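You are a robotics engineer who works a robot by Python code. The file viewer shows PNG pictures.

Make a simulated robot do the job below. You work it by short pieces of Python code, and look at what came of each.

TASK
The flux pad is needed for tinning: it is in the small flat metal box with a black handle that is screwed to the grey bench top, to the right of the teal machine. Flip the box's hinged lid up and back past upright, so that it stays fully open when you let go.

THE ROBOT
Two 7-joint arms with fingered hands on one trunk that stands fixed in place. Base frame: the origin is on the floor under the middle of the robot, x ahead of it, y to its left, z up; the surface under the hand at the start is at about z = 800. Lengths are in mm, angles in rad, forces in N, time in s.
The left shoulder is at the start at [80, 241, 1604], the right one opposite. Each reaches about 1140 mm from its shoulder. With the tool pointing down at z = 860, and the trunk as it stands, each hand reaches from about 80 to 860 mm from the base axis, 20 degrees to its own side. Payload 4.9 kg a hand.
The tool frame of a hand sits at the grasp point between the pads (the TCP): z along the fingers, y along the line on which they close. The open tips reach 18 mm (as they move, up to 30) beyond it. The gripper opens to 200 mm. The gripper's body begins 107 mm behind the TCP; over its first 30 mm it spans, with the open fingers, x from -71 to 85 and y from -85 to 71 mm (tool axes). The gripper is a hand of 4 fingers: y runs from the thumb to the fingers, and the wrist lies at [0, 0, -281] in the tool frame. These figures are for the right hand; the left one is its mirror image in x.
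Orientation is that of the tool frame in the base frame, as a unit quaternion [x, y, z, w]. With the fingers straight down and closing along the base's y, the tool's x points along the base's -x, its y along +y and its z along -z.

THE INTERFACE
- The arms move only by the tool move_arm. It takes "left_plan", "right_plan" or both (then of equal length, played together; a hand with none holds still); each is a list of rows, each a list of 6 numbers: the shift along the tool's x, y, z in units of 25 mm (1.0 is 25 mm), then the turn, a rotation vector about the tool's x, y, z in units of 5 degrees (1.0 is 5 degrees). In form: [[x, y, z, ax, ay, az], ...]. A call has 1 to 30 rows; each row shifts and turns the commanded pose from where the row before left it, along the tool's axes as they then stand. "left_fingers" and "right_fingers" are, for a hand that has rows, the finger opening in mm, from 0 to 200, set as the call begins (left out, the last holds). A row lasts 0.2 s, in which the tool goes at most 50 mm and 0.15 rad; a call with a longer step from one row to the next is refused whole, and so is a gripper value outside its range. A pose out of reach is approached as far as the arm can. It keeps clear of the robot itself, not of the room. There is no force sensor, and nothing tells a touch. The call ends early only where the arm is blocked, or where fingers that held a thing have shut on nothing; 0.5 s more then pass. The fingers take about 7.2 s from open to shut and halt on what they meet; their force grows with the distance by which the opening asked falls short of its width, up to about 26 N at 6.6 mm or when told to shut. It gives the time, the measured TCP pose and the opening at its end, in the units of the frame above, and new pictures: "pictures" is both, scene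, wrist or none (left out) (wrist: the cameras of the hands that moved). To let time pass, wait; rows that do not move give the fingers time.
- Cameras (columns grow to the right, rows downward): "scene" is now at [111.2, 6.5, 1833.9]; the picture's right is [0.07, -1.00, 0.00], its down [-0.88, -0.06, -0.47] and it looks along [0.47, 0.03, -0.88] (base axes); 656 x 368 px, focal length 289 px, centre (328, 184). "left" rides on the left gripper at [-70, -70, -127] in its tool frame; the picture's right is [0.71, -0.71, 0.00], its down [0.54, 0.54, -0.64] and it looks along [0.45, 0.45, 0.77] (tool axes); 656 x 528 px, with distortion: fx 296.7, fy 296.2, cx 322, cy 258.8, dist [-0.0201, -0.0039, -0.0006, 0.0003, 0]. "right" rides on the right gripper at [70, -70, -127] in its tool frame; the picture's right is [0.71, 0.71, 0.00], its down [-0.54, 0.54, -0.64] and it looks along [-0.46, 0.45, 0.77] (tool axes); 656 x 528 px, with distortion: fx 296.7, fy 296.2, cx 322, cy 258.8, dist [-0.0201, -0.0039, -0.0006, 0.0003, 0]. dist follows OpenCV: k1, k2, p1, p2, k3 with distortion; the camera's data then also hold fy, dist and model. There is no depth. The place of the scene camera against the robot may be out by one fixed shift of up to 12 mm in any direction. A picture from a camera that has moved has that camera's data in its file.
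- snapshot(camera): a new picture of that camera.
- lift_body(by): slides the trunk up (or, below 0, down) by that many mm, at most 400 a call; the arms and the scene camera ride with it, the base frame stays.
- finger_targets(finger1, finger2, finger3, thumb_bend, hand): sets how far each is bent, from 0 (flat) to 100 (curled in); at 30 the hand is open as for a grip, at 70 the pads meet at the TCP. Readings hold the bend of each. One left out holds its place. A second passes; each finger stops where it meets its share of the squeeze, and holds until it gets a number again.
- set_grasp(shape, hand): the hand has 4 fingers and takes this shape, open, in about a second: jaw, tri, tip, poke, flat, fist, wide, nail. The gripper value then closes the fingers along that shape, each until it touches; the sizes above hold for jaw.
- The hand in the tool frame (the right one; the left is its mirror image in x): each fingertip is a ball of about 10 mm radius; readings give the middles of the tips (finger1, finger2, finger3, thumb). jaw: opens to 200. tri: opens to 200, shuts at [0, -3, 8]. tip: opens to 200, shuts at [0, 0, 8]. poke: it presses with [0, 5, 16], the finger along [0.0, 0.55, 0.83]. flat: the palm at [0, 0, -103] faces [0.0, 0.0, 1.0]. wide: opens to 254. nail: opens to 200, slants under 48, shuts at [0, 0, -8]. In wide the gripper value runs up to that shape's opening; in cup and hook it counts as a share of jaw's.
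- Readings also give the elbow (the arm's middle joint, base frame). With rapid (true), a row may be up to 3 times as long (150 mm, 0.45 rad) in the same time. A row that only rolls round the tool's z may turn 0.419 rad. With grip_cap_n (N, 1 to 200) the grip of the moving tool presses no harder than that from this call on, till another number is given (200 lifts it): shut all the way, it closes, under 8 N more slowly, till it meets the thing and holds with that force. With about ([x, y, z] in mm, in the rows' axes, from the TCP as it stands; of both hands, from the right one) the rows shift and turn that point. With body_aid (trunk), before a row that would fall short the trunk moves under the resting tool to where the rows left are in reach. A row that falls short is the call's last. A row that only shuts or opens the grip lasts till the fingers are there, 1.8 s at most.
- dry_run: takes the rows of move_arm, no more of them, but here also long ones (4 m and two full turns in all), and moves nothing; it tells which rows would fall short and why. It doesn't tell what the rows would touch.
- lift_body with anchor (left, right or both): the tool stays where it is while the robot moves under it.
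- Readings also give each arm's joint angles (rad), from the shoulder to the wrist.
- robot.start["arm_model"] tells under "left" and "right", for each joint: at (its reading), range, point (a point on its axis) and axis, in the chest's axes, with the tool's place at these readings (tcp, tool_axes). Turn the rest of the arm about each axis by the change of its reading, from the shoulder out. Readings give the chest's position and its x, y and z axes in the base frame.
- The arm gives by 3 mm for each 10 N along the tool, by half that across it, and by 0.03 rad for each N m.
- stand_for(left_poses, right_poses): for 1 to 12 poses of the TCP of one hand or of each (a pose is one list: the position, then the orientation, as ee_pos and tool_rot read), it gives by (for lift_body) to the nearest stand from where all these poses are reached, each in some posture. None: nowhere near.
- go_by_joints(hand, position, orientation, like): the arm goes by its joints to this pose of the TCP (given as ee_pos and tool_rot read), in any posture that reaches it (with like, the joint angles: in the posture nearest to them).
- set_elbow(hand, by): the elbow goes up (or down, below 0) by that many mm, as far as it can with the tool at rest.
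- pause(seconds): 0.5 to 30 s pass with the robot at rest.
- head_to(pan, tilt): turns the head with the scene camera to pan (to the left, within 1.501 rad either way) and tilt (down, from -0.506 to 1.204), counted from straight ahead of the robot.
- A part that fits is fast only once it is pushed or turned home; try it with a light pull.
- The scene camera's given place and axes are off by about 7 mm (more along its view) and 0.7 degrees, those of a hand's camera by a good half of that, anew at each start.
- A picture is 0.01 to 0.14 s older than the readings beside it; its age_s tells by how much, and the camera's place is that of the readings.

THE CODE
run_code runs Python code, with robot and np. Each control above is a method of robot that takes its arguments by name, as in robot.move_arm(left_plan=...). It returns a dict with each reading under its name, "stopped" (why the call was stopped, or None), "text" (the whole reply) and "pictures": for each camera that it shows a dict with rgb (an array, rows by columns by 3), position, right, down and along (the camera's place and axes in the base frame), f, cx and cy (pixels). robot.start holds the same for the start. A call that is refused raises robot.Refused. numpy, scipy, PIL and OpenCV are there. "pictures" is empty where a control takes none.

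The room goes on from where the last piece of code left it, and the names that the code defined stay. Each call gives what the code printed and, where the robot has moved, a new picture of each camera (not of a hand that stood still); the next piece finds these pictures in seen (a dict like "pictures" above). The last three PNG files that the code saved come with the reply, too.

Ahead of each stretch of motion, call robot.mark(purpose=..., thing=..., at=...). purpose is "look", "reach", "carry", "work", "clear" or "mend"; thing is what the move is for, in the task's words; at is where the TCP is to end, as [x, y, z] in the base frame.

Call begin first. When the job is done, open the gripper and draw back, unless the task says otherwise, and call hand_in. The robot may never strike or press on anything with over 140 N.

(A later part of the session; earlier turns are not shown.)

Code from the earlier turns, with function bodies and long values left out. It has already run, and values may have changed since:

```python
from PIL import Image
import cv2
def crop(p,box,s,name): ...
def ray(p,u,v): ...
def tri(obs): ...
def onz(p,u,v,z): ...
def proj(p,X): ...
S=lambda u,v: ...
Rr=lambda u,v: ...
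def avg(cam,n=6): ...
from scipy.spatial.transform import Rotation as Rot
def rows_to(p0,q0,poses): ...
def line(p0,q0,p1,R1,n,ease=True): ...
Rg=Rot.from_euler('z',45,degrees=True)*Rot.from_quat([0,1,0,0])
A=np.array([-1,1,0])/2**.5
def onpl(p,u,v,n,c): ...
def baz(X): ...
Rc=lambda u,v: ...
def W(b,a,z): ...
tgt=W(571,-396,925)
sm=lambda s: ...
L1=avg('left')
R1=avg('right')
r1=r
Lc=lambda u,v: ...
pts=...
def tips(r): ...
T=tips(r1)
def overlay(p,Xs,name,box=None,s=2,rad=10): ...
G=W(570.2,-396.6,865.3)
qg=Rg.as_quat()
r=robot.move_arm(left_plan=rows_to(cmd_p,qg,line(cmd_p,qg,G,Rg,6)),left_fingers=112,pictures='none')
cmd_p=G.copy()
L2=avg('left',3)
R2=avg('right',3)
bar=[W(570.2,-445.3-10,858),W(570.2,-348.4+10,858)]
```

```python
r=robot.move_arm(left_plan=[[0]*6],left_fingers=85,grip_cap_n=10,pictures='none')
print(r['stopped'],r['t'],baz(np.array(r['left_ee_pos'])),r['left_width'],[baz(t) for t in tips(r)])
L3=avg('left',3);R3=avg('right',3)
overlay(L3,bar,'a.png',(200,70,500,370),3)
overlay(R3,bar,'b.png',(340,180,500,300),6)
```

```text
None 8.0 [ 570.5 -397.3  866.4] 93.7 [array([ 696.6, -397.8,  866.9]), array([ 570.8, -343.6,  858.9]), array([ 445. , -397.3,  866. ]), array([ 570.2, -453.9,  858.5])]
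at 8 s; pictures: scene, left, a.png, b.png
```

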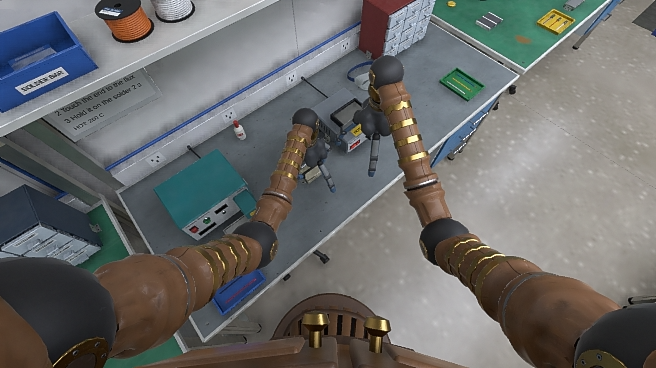

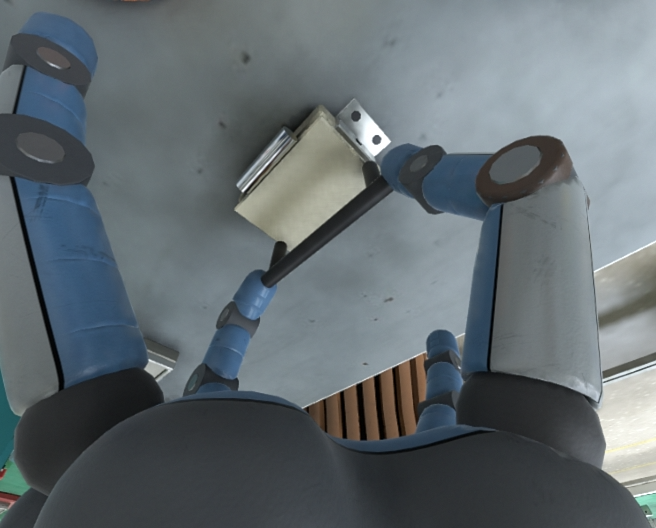

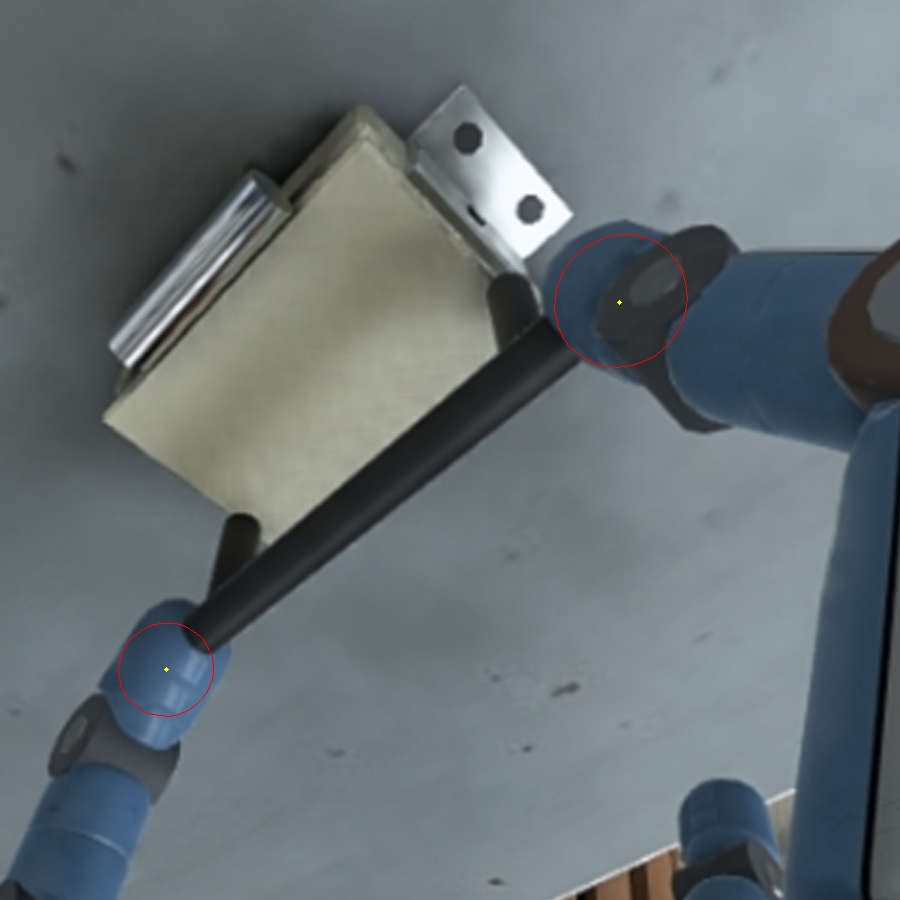

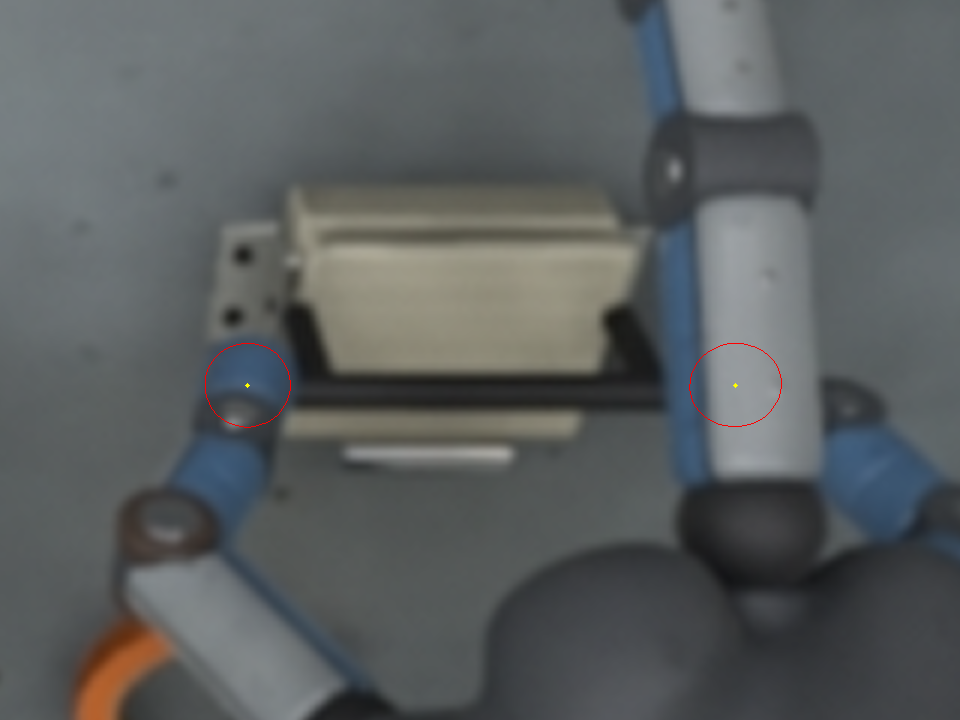

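```python
H=np.array([616.0,829.2]);v0=np.array([570.2,858])-H;rad=np.linalg.norm(v0);ph0=np.arctan2(v0[1],-v0[0])
def arc(th):
    ph=ph0+np.radians(th);return W(H[0]-rad*np.cos(ph),-396.6,H[1]+rad*np.sin(ph)+7.3)
robot.mark(purpose='work',thing='hinged lid of the flux box',at=[float(x) for x in arc(105)])
poses=[(arc(t),Rg) for t in [4,10,17,25,33,41,49,57,65,73,80]]
r=robot.move_arm(left_plan=rows_to(cmd_p,qg,poses),pictures='none');cmd_p=poses[-1][0]
def report(r):
    print(r['stopped'],r['t'],'cmd',baz(cmd_p),'is',baz(np.array(r['left_ee_pos'])),r['left_width'],[baz(t) for t in tips(r)],r['left_tool_rot'])
report(r)
L4=avg('left',3);R4=avg('right',3)
crop(L4,(200,70,500,370),3,'a.png');crop(R4,(340,180,520,340),6,'b.png')
```

```text
None 10.6 cmd [ 636.4 -396.6  886.6] is [ 634.8 -398.3  886.1] 93.0 [array([ 749.4, -398.4,  880.3]), array([ 635.3, -344.6,  878.6]), array([ 519.6, -398.6,  880.4]), array([ 634.2, -454.9,  878.2])] [-0.381, 0.925, -0.002, 0.0]
at 11 s; pictures: scene, left, a.png, b.png
```

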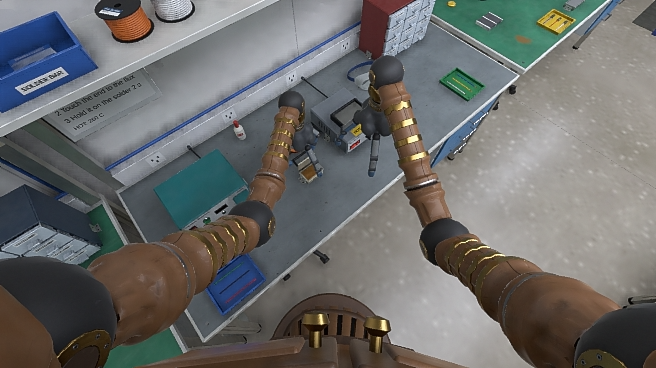

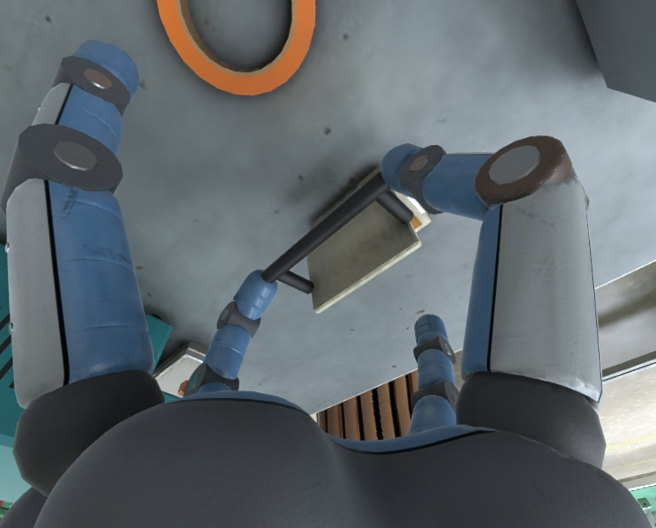

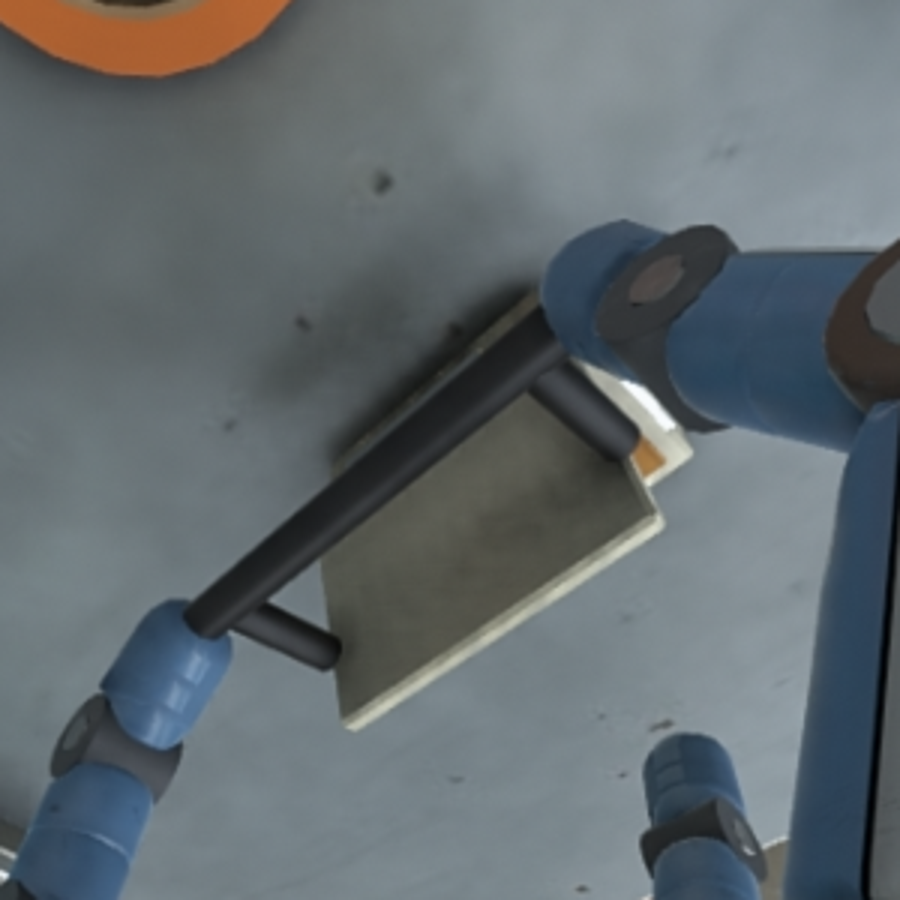

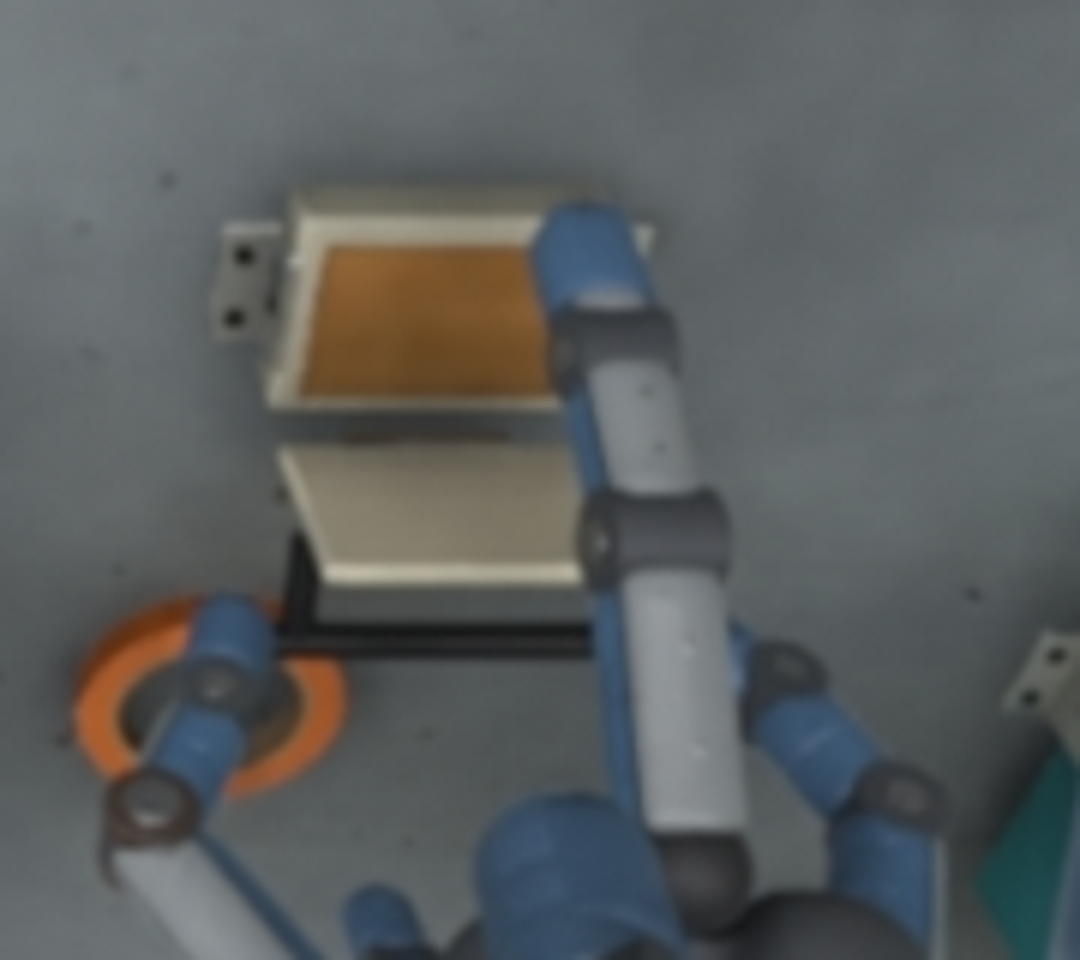

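```python
def lineba(obs):
    # point (b,z) of a line parallel to the hinge, from one pixel on it in each view
    M=[];c=[]
    for p,u,v in obs:
        o,d=ray(p,u,v);o=baz(o)[[0,2]];d=baz(d)[[0,2]];n=np.array([d[1],-d[0]]);M.append(n);c.append(n@o)
    X=np.linalg.lstsq(np.array(M),np.array(c),rcond=None)[0];v=X-H
    return X,round(np.linalg.norm(v),1),round(np.degrees(np.arctan2(v[1],-v[0])),1)
lc=lambda p,u,v:(p,200+u/3-.5,70+v/3-.5)
rc=lambda p,u,v:(p,340+u/6-.5,180+v/6-.5)
print('bar',lineba([lc(L4,380,482),rc(R4,450,640)]),'edge',lineba([lc(L4,500,624),rc(R4,450,574)]))
poses=[(arc(t),Rg) for t in [85,91,97,102,106]]
r=robot.move_arm(left_plan=rows_to(cmd_p,qg,poses),pictures='none');cmd_p=poses[-1][0]
report(r)
L5=avg('left',3);R5=avg('right',3)
crop(L5,(200,70,500,370),3,'a.png');crop(R5,(340,180,520,340),6,'b.png')
```

```text
bar (array([636. , 877.9]), np.float64(52.6), np.float64(112.3)) edge (array([601.9, 889.7]), np.float64(62.1), np.float64(76.9))
None 11.9 cmd [ 656.3 -396.6  872.6] is [ 653.7 -398.3  876.6] 93.1 [array([ 768.3, -398.6,  870.6]), array([ 652.8, -345.5,  869.1]), array([ 538.5, -398.4,  871.1]), array([ 653.1, -454.9,  868.7])] [-0.38, 0.925, -0.002, -0.001]
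at 12 s; pictures: scene, left, a.png, b.png
```

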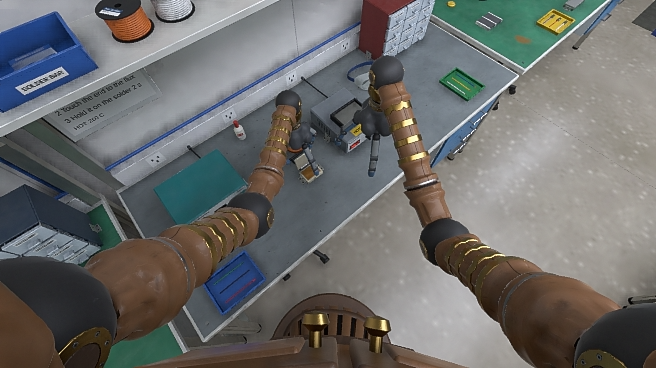

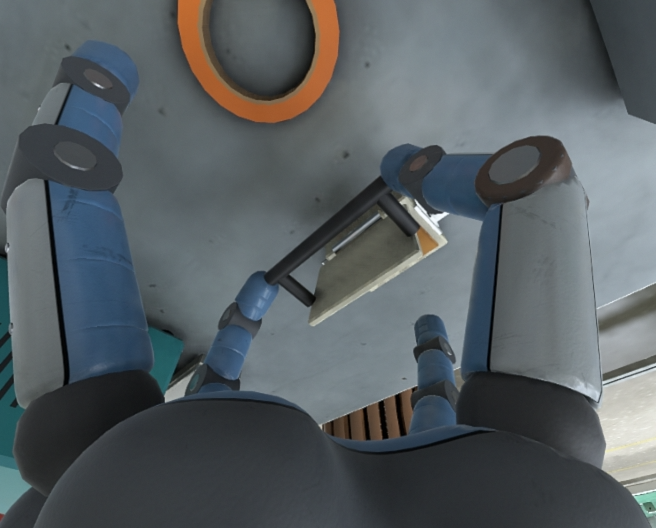

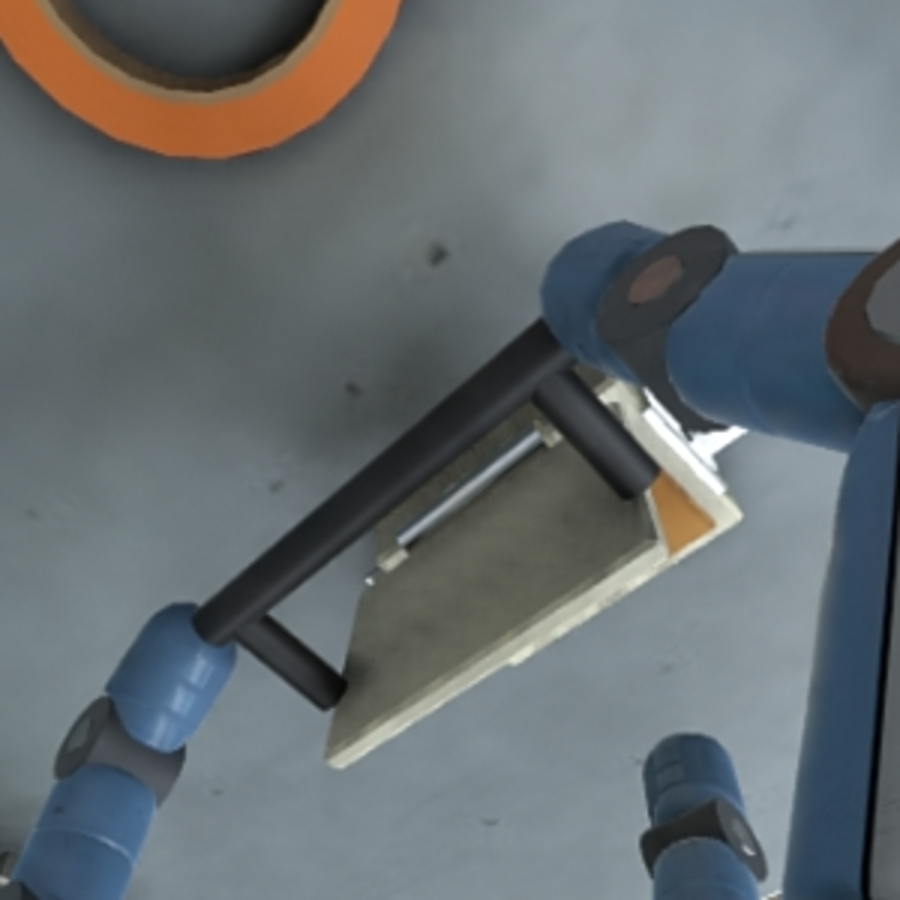

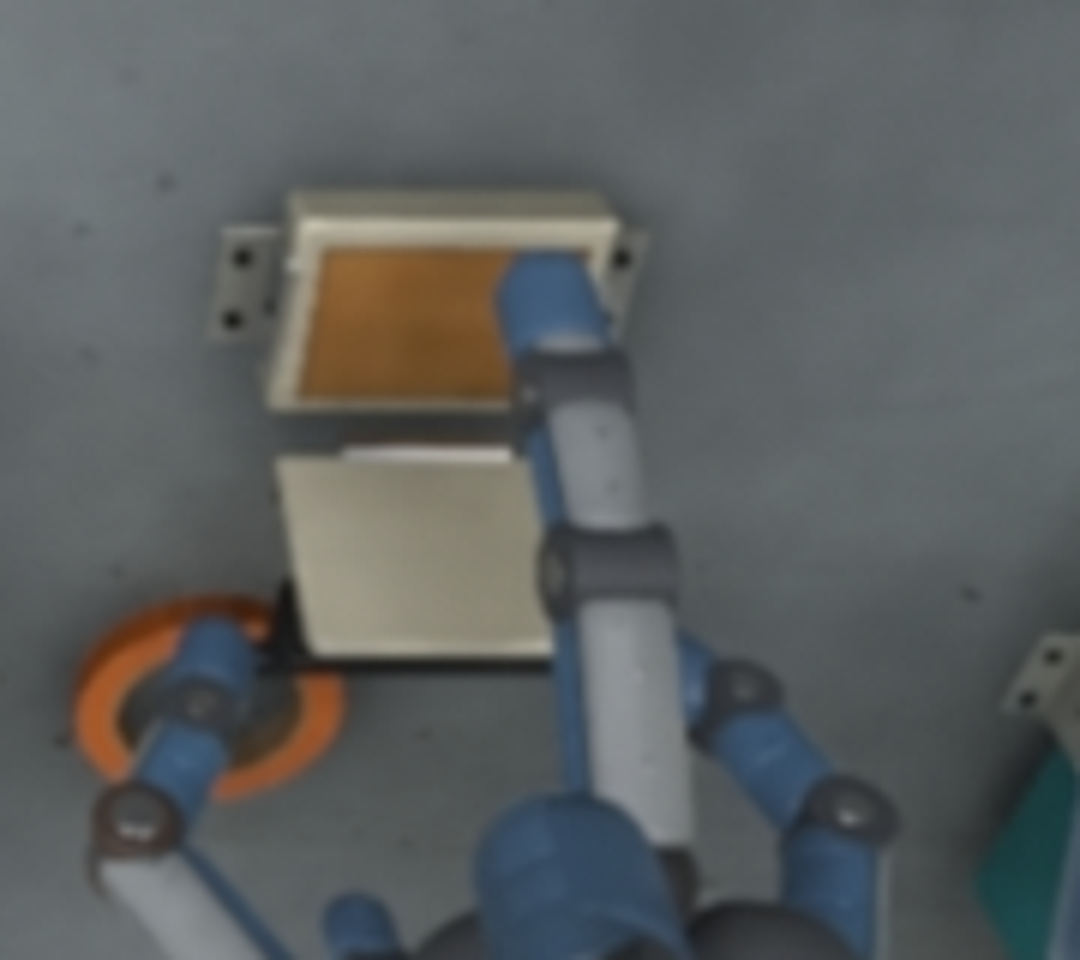

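```python
b5=lineba([lc(L5,380,490),rc(R5,450,657)]);e5=lineba([lc(L5,430,706),rc(R5,450,650)])
print('bar',b5,'edge',e5)
for n,(bb,ee) in {'shut':([570.2,858],[549.7,824]),'80':([636,877.9],[601.9,889.7]),'now':(b5[0],e5[0])}.items():
    d=np.array(bb)-np.array(ee);print(n,np.linalg.norm(d),np.degrees(np.arctan2(d[1],-d[0])))
print(baz(onpl(*rc(R5,279,459),A,-437.5)),baz(onpl(*rc(R5,312,655),A,-437.5)))
print(r['left_joint angles'])
print(robot.dry_run(left_plan=rows_to(cmd_p,qg,[(arc(115),Rg)]))['text'])
```

```text
bar (array([652.5, 866.4]), np.float64(52.1), np.float64(134.4)) edge (array([624. , 891.7]), np.float64(63.0), np.float64(97.3))
shut 39.702015062210634 121.08750532348
80 36.08392994118023 -160.9122791295827
now 38.106503422366664 -138.39262157250943
[ 606.  -437.5  840. ] [ 618.7 -437.5  898.6]
[-0.161, 0.506, 0.131, 0.99, -0.059, -1.487, 2.4]
every row is in reach
left fingertips at the last pose, as now bent (base frame): [[829.0, 268.0, 861.0], [708.0, 223.0, 860.0], [666.0, 106.0, 860.0], [788.0, 147.0, 859.0]]
at 12 s; pictures: scene
```

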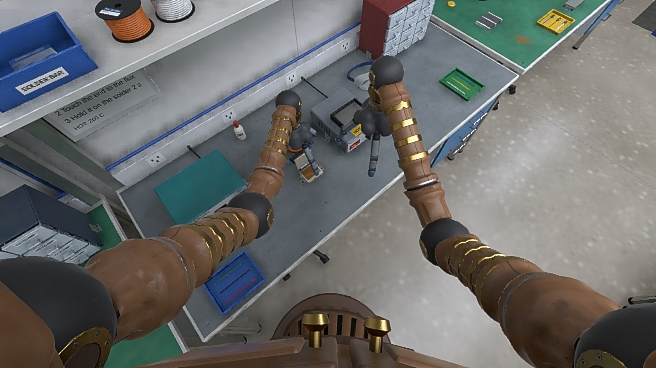

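```python
out=W(640,-365,990)
robot.mark(purpose='clear',thing='black handle of the flux box lid',at=[float(x) for x in out])
r=robot.move_arm(left_plan=[[0]*6],left_fingers=122,pictures='none')
report(r)
L6=avg('left',3);R6=avg('right',3)
crop(L6,(200,70,500,370),3,'a.png');crop(R6,(340,180,520,340),6,'b.png')
```

```text
None 13.6 cmd [ 656.3 -396.6  872.6] is [ 656.3 -395.3  873.3] 122.2 [array([ 798.4, -396.2,  884. ]), array([ 656.5, -325.8,  865.7]), array([ 515. , -395. ,  883.6]), array([ 656.6, -466.4,  864.7])] [-0.381, 0.924, -0.001, 0.0]
at 14 s; pictures: scene, left, a.png, b.png
```

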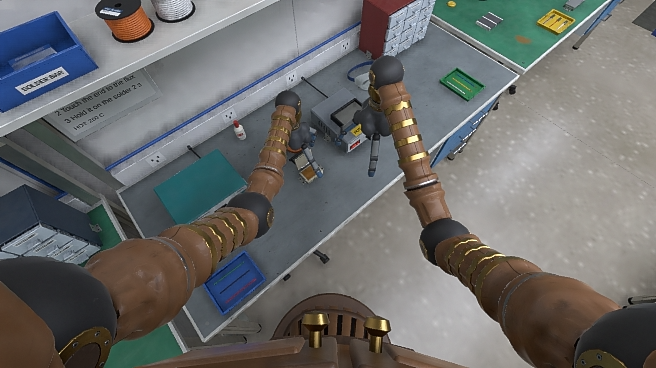

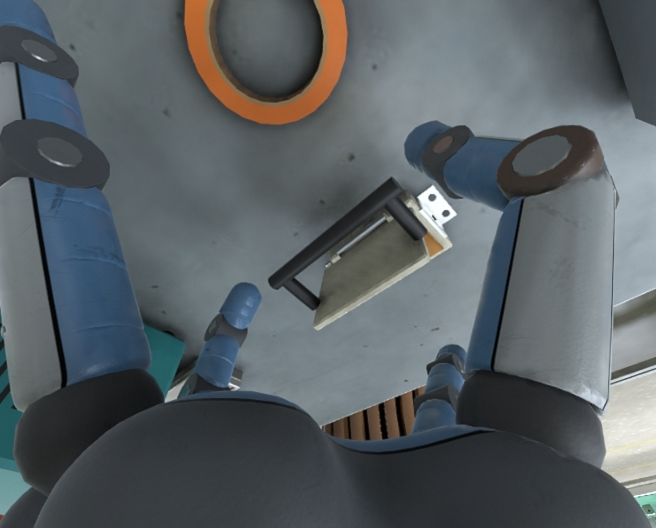

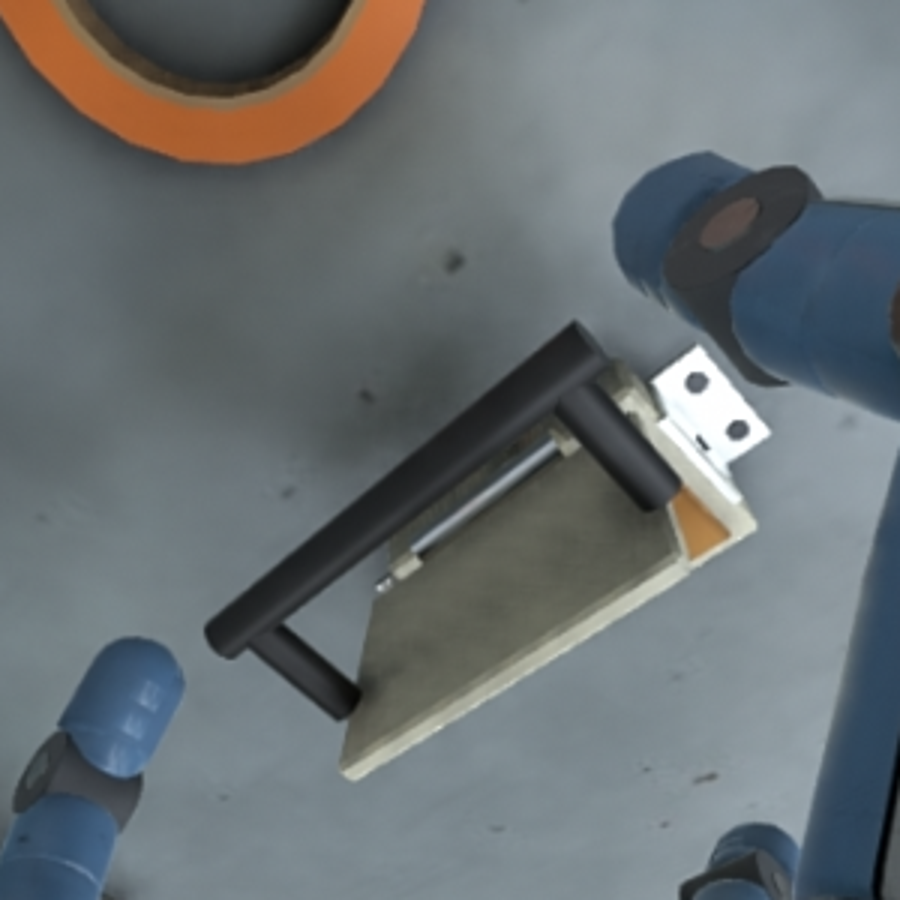

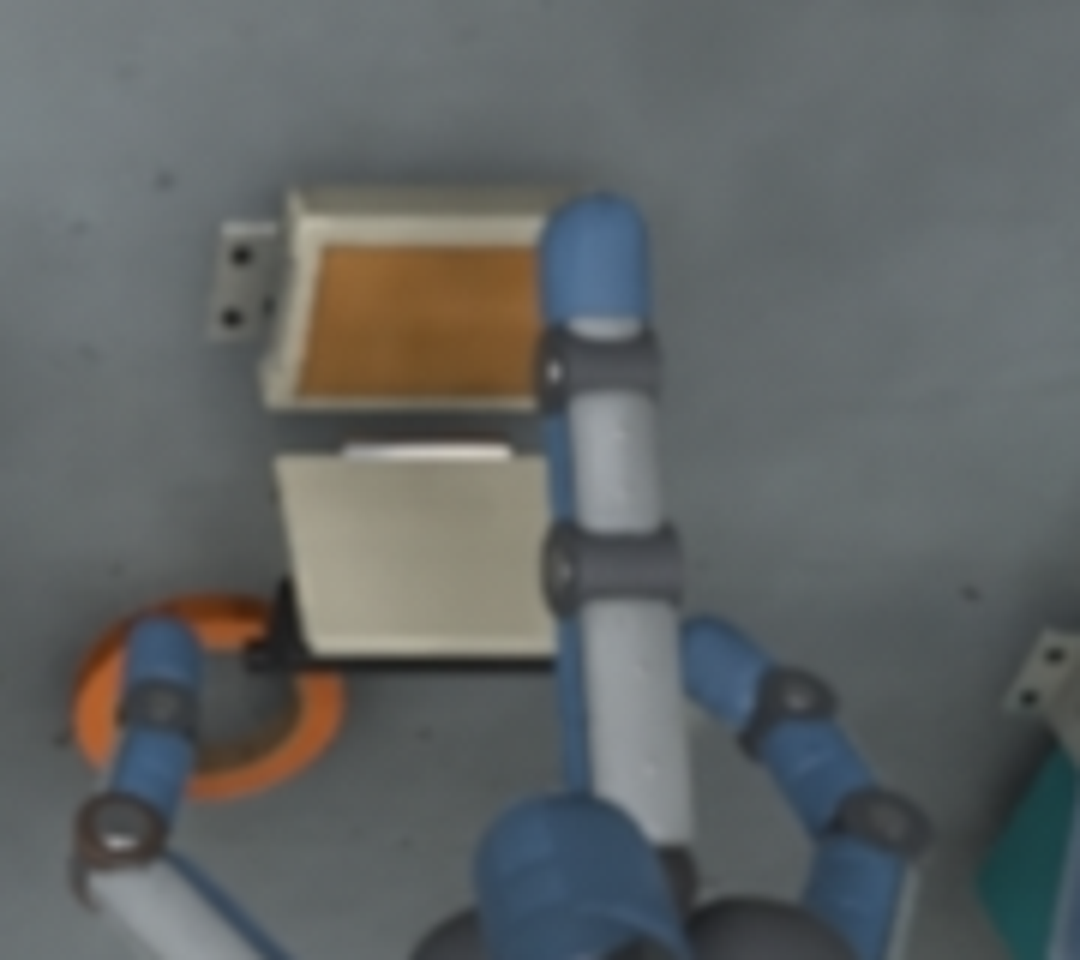

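```python
n=8;poses=[]
for i in range(1,n+1):
    s=i/n;h=sm((s-.4)/.6)
    poses.append((cmd_p+(out-cmd_p)*np.array([h,h,sm(s)]),Rg))
r=robot.move_arm(left_plan=rows_to(cmd_p,qg,poses),left_fingers=170,pictures='none');cmd_p=out
report(r)
R7=avg('right',3);S7=avg('scene',3)
crop(R7,(340,180,520,340),6,'b.png');crop(R7,(0,0,656,528),1,'c.png');crop(S7,(200,60,440,260),4,'a.png')
```

```text
None 15.6 cmd [ 640. -365.  990.] is [ 639.5 -364.3  990.1] 170.3 [array([ 786. , -365.4, 1004.1]), array([ 639.5, -268.5,  981.7]), array([ 493.9, -364.2, 1002.8]), array([ 639.3, -459.7,  981.4])] [-0.381, 0.924, -0.001, 0.001]
at 16 s; pictures: scene, left, b.png, c.png, a.png
```

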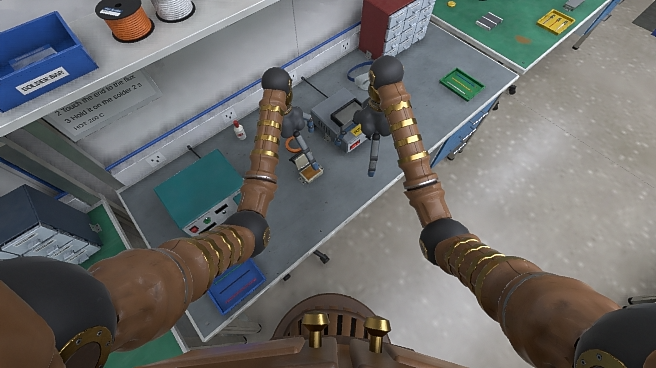

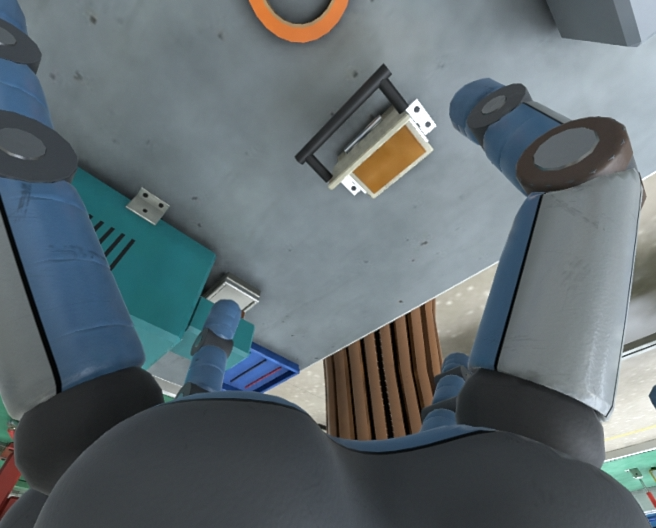

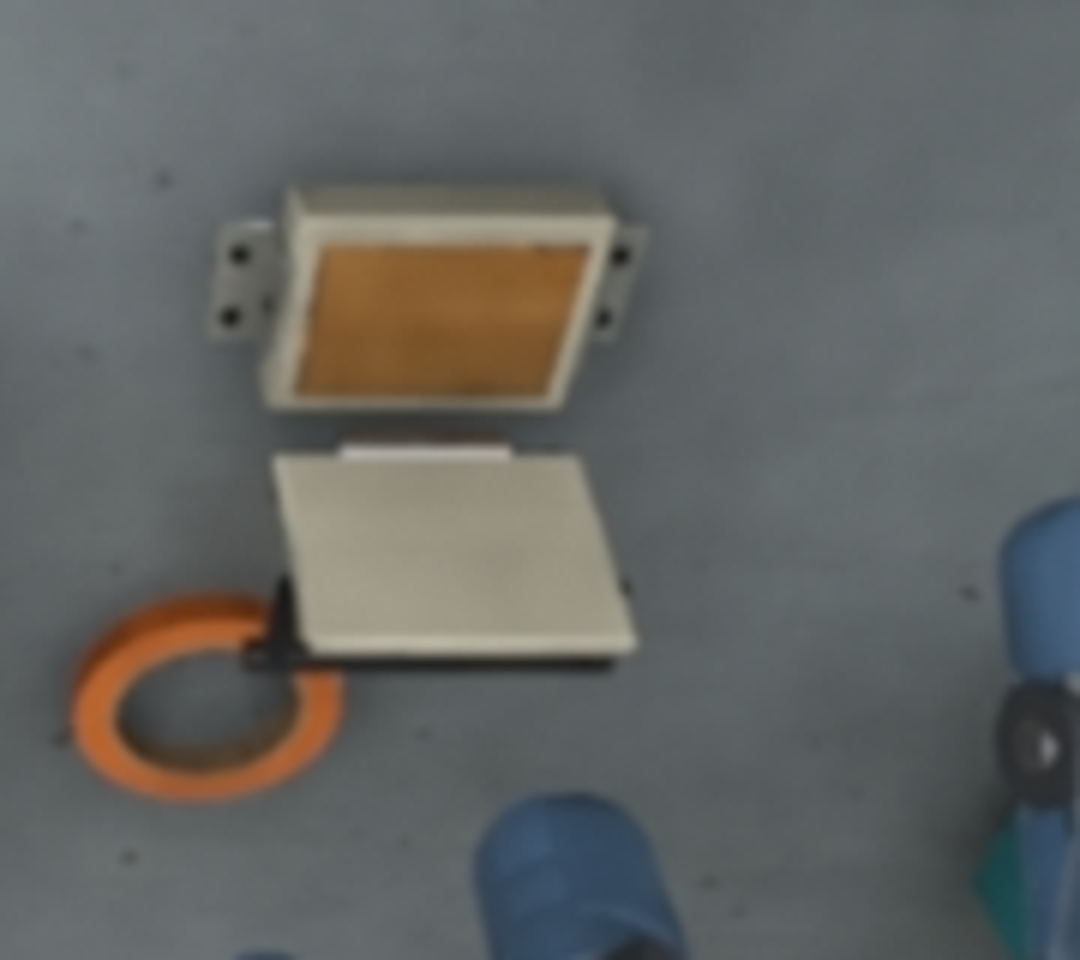

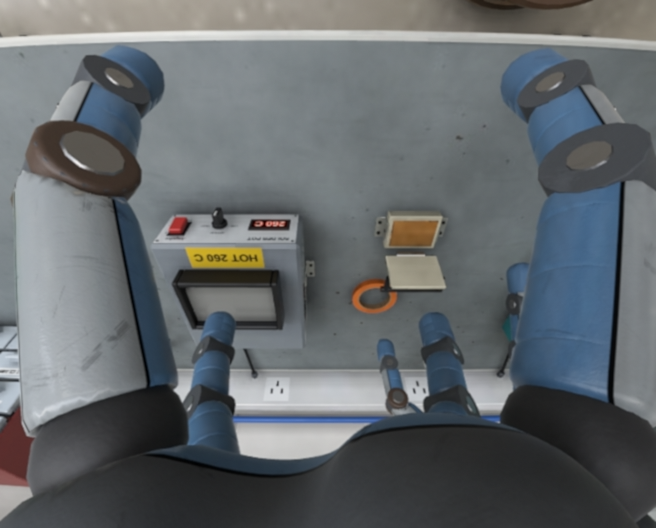

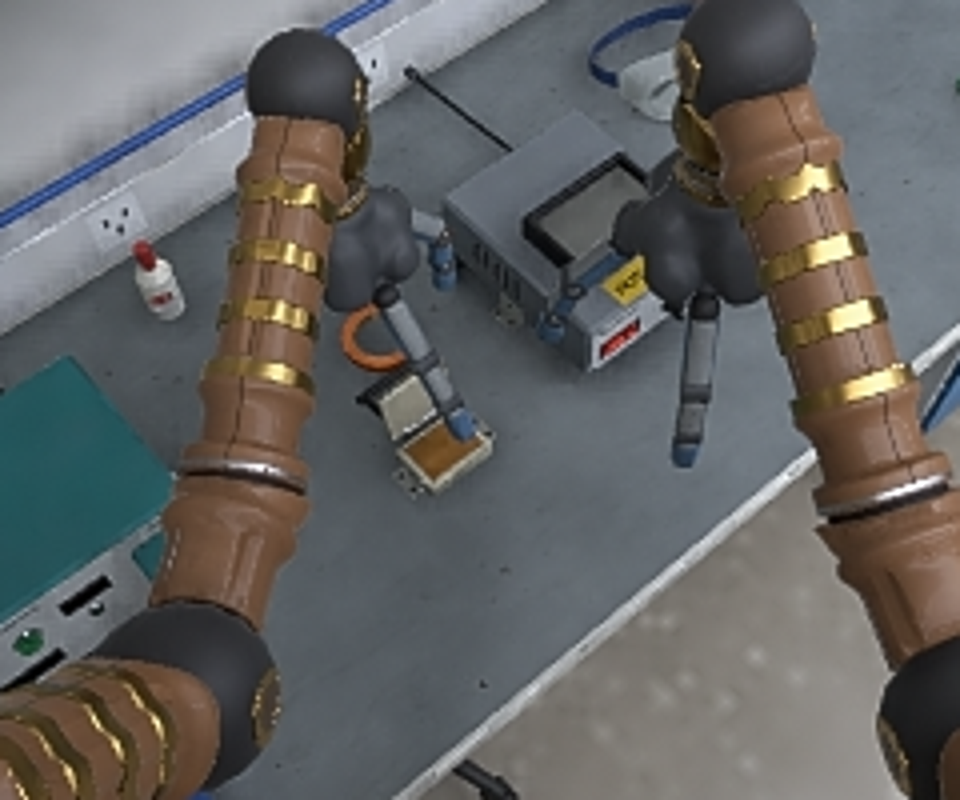

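Request:
hand_in()

```text
Handed in.
```

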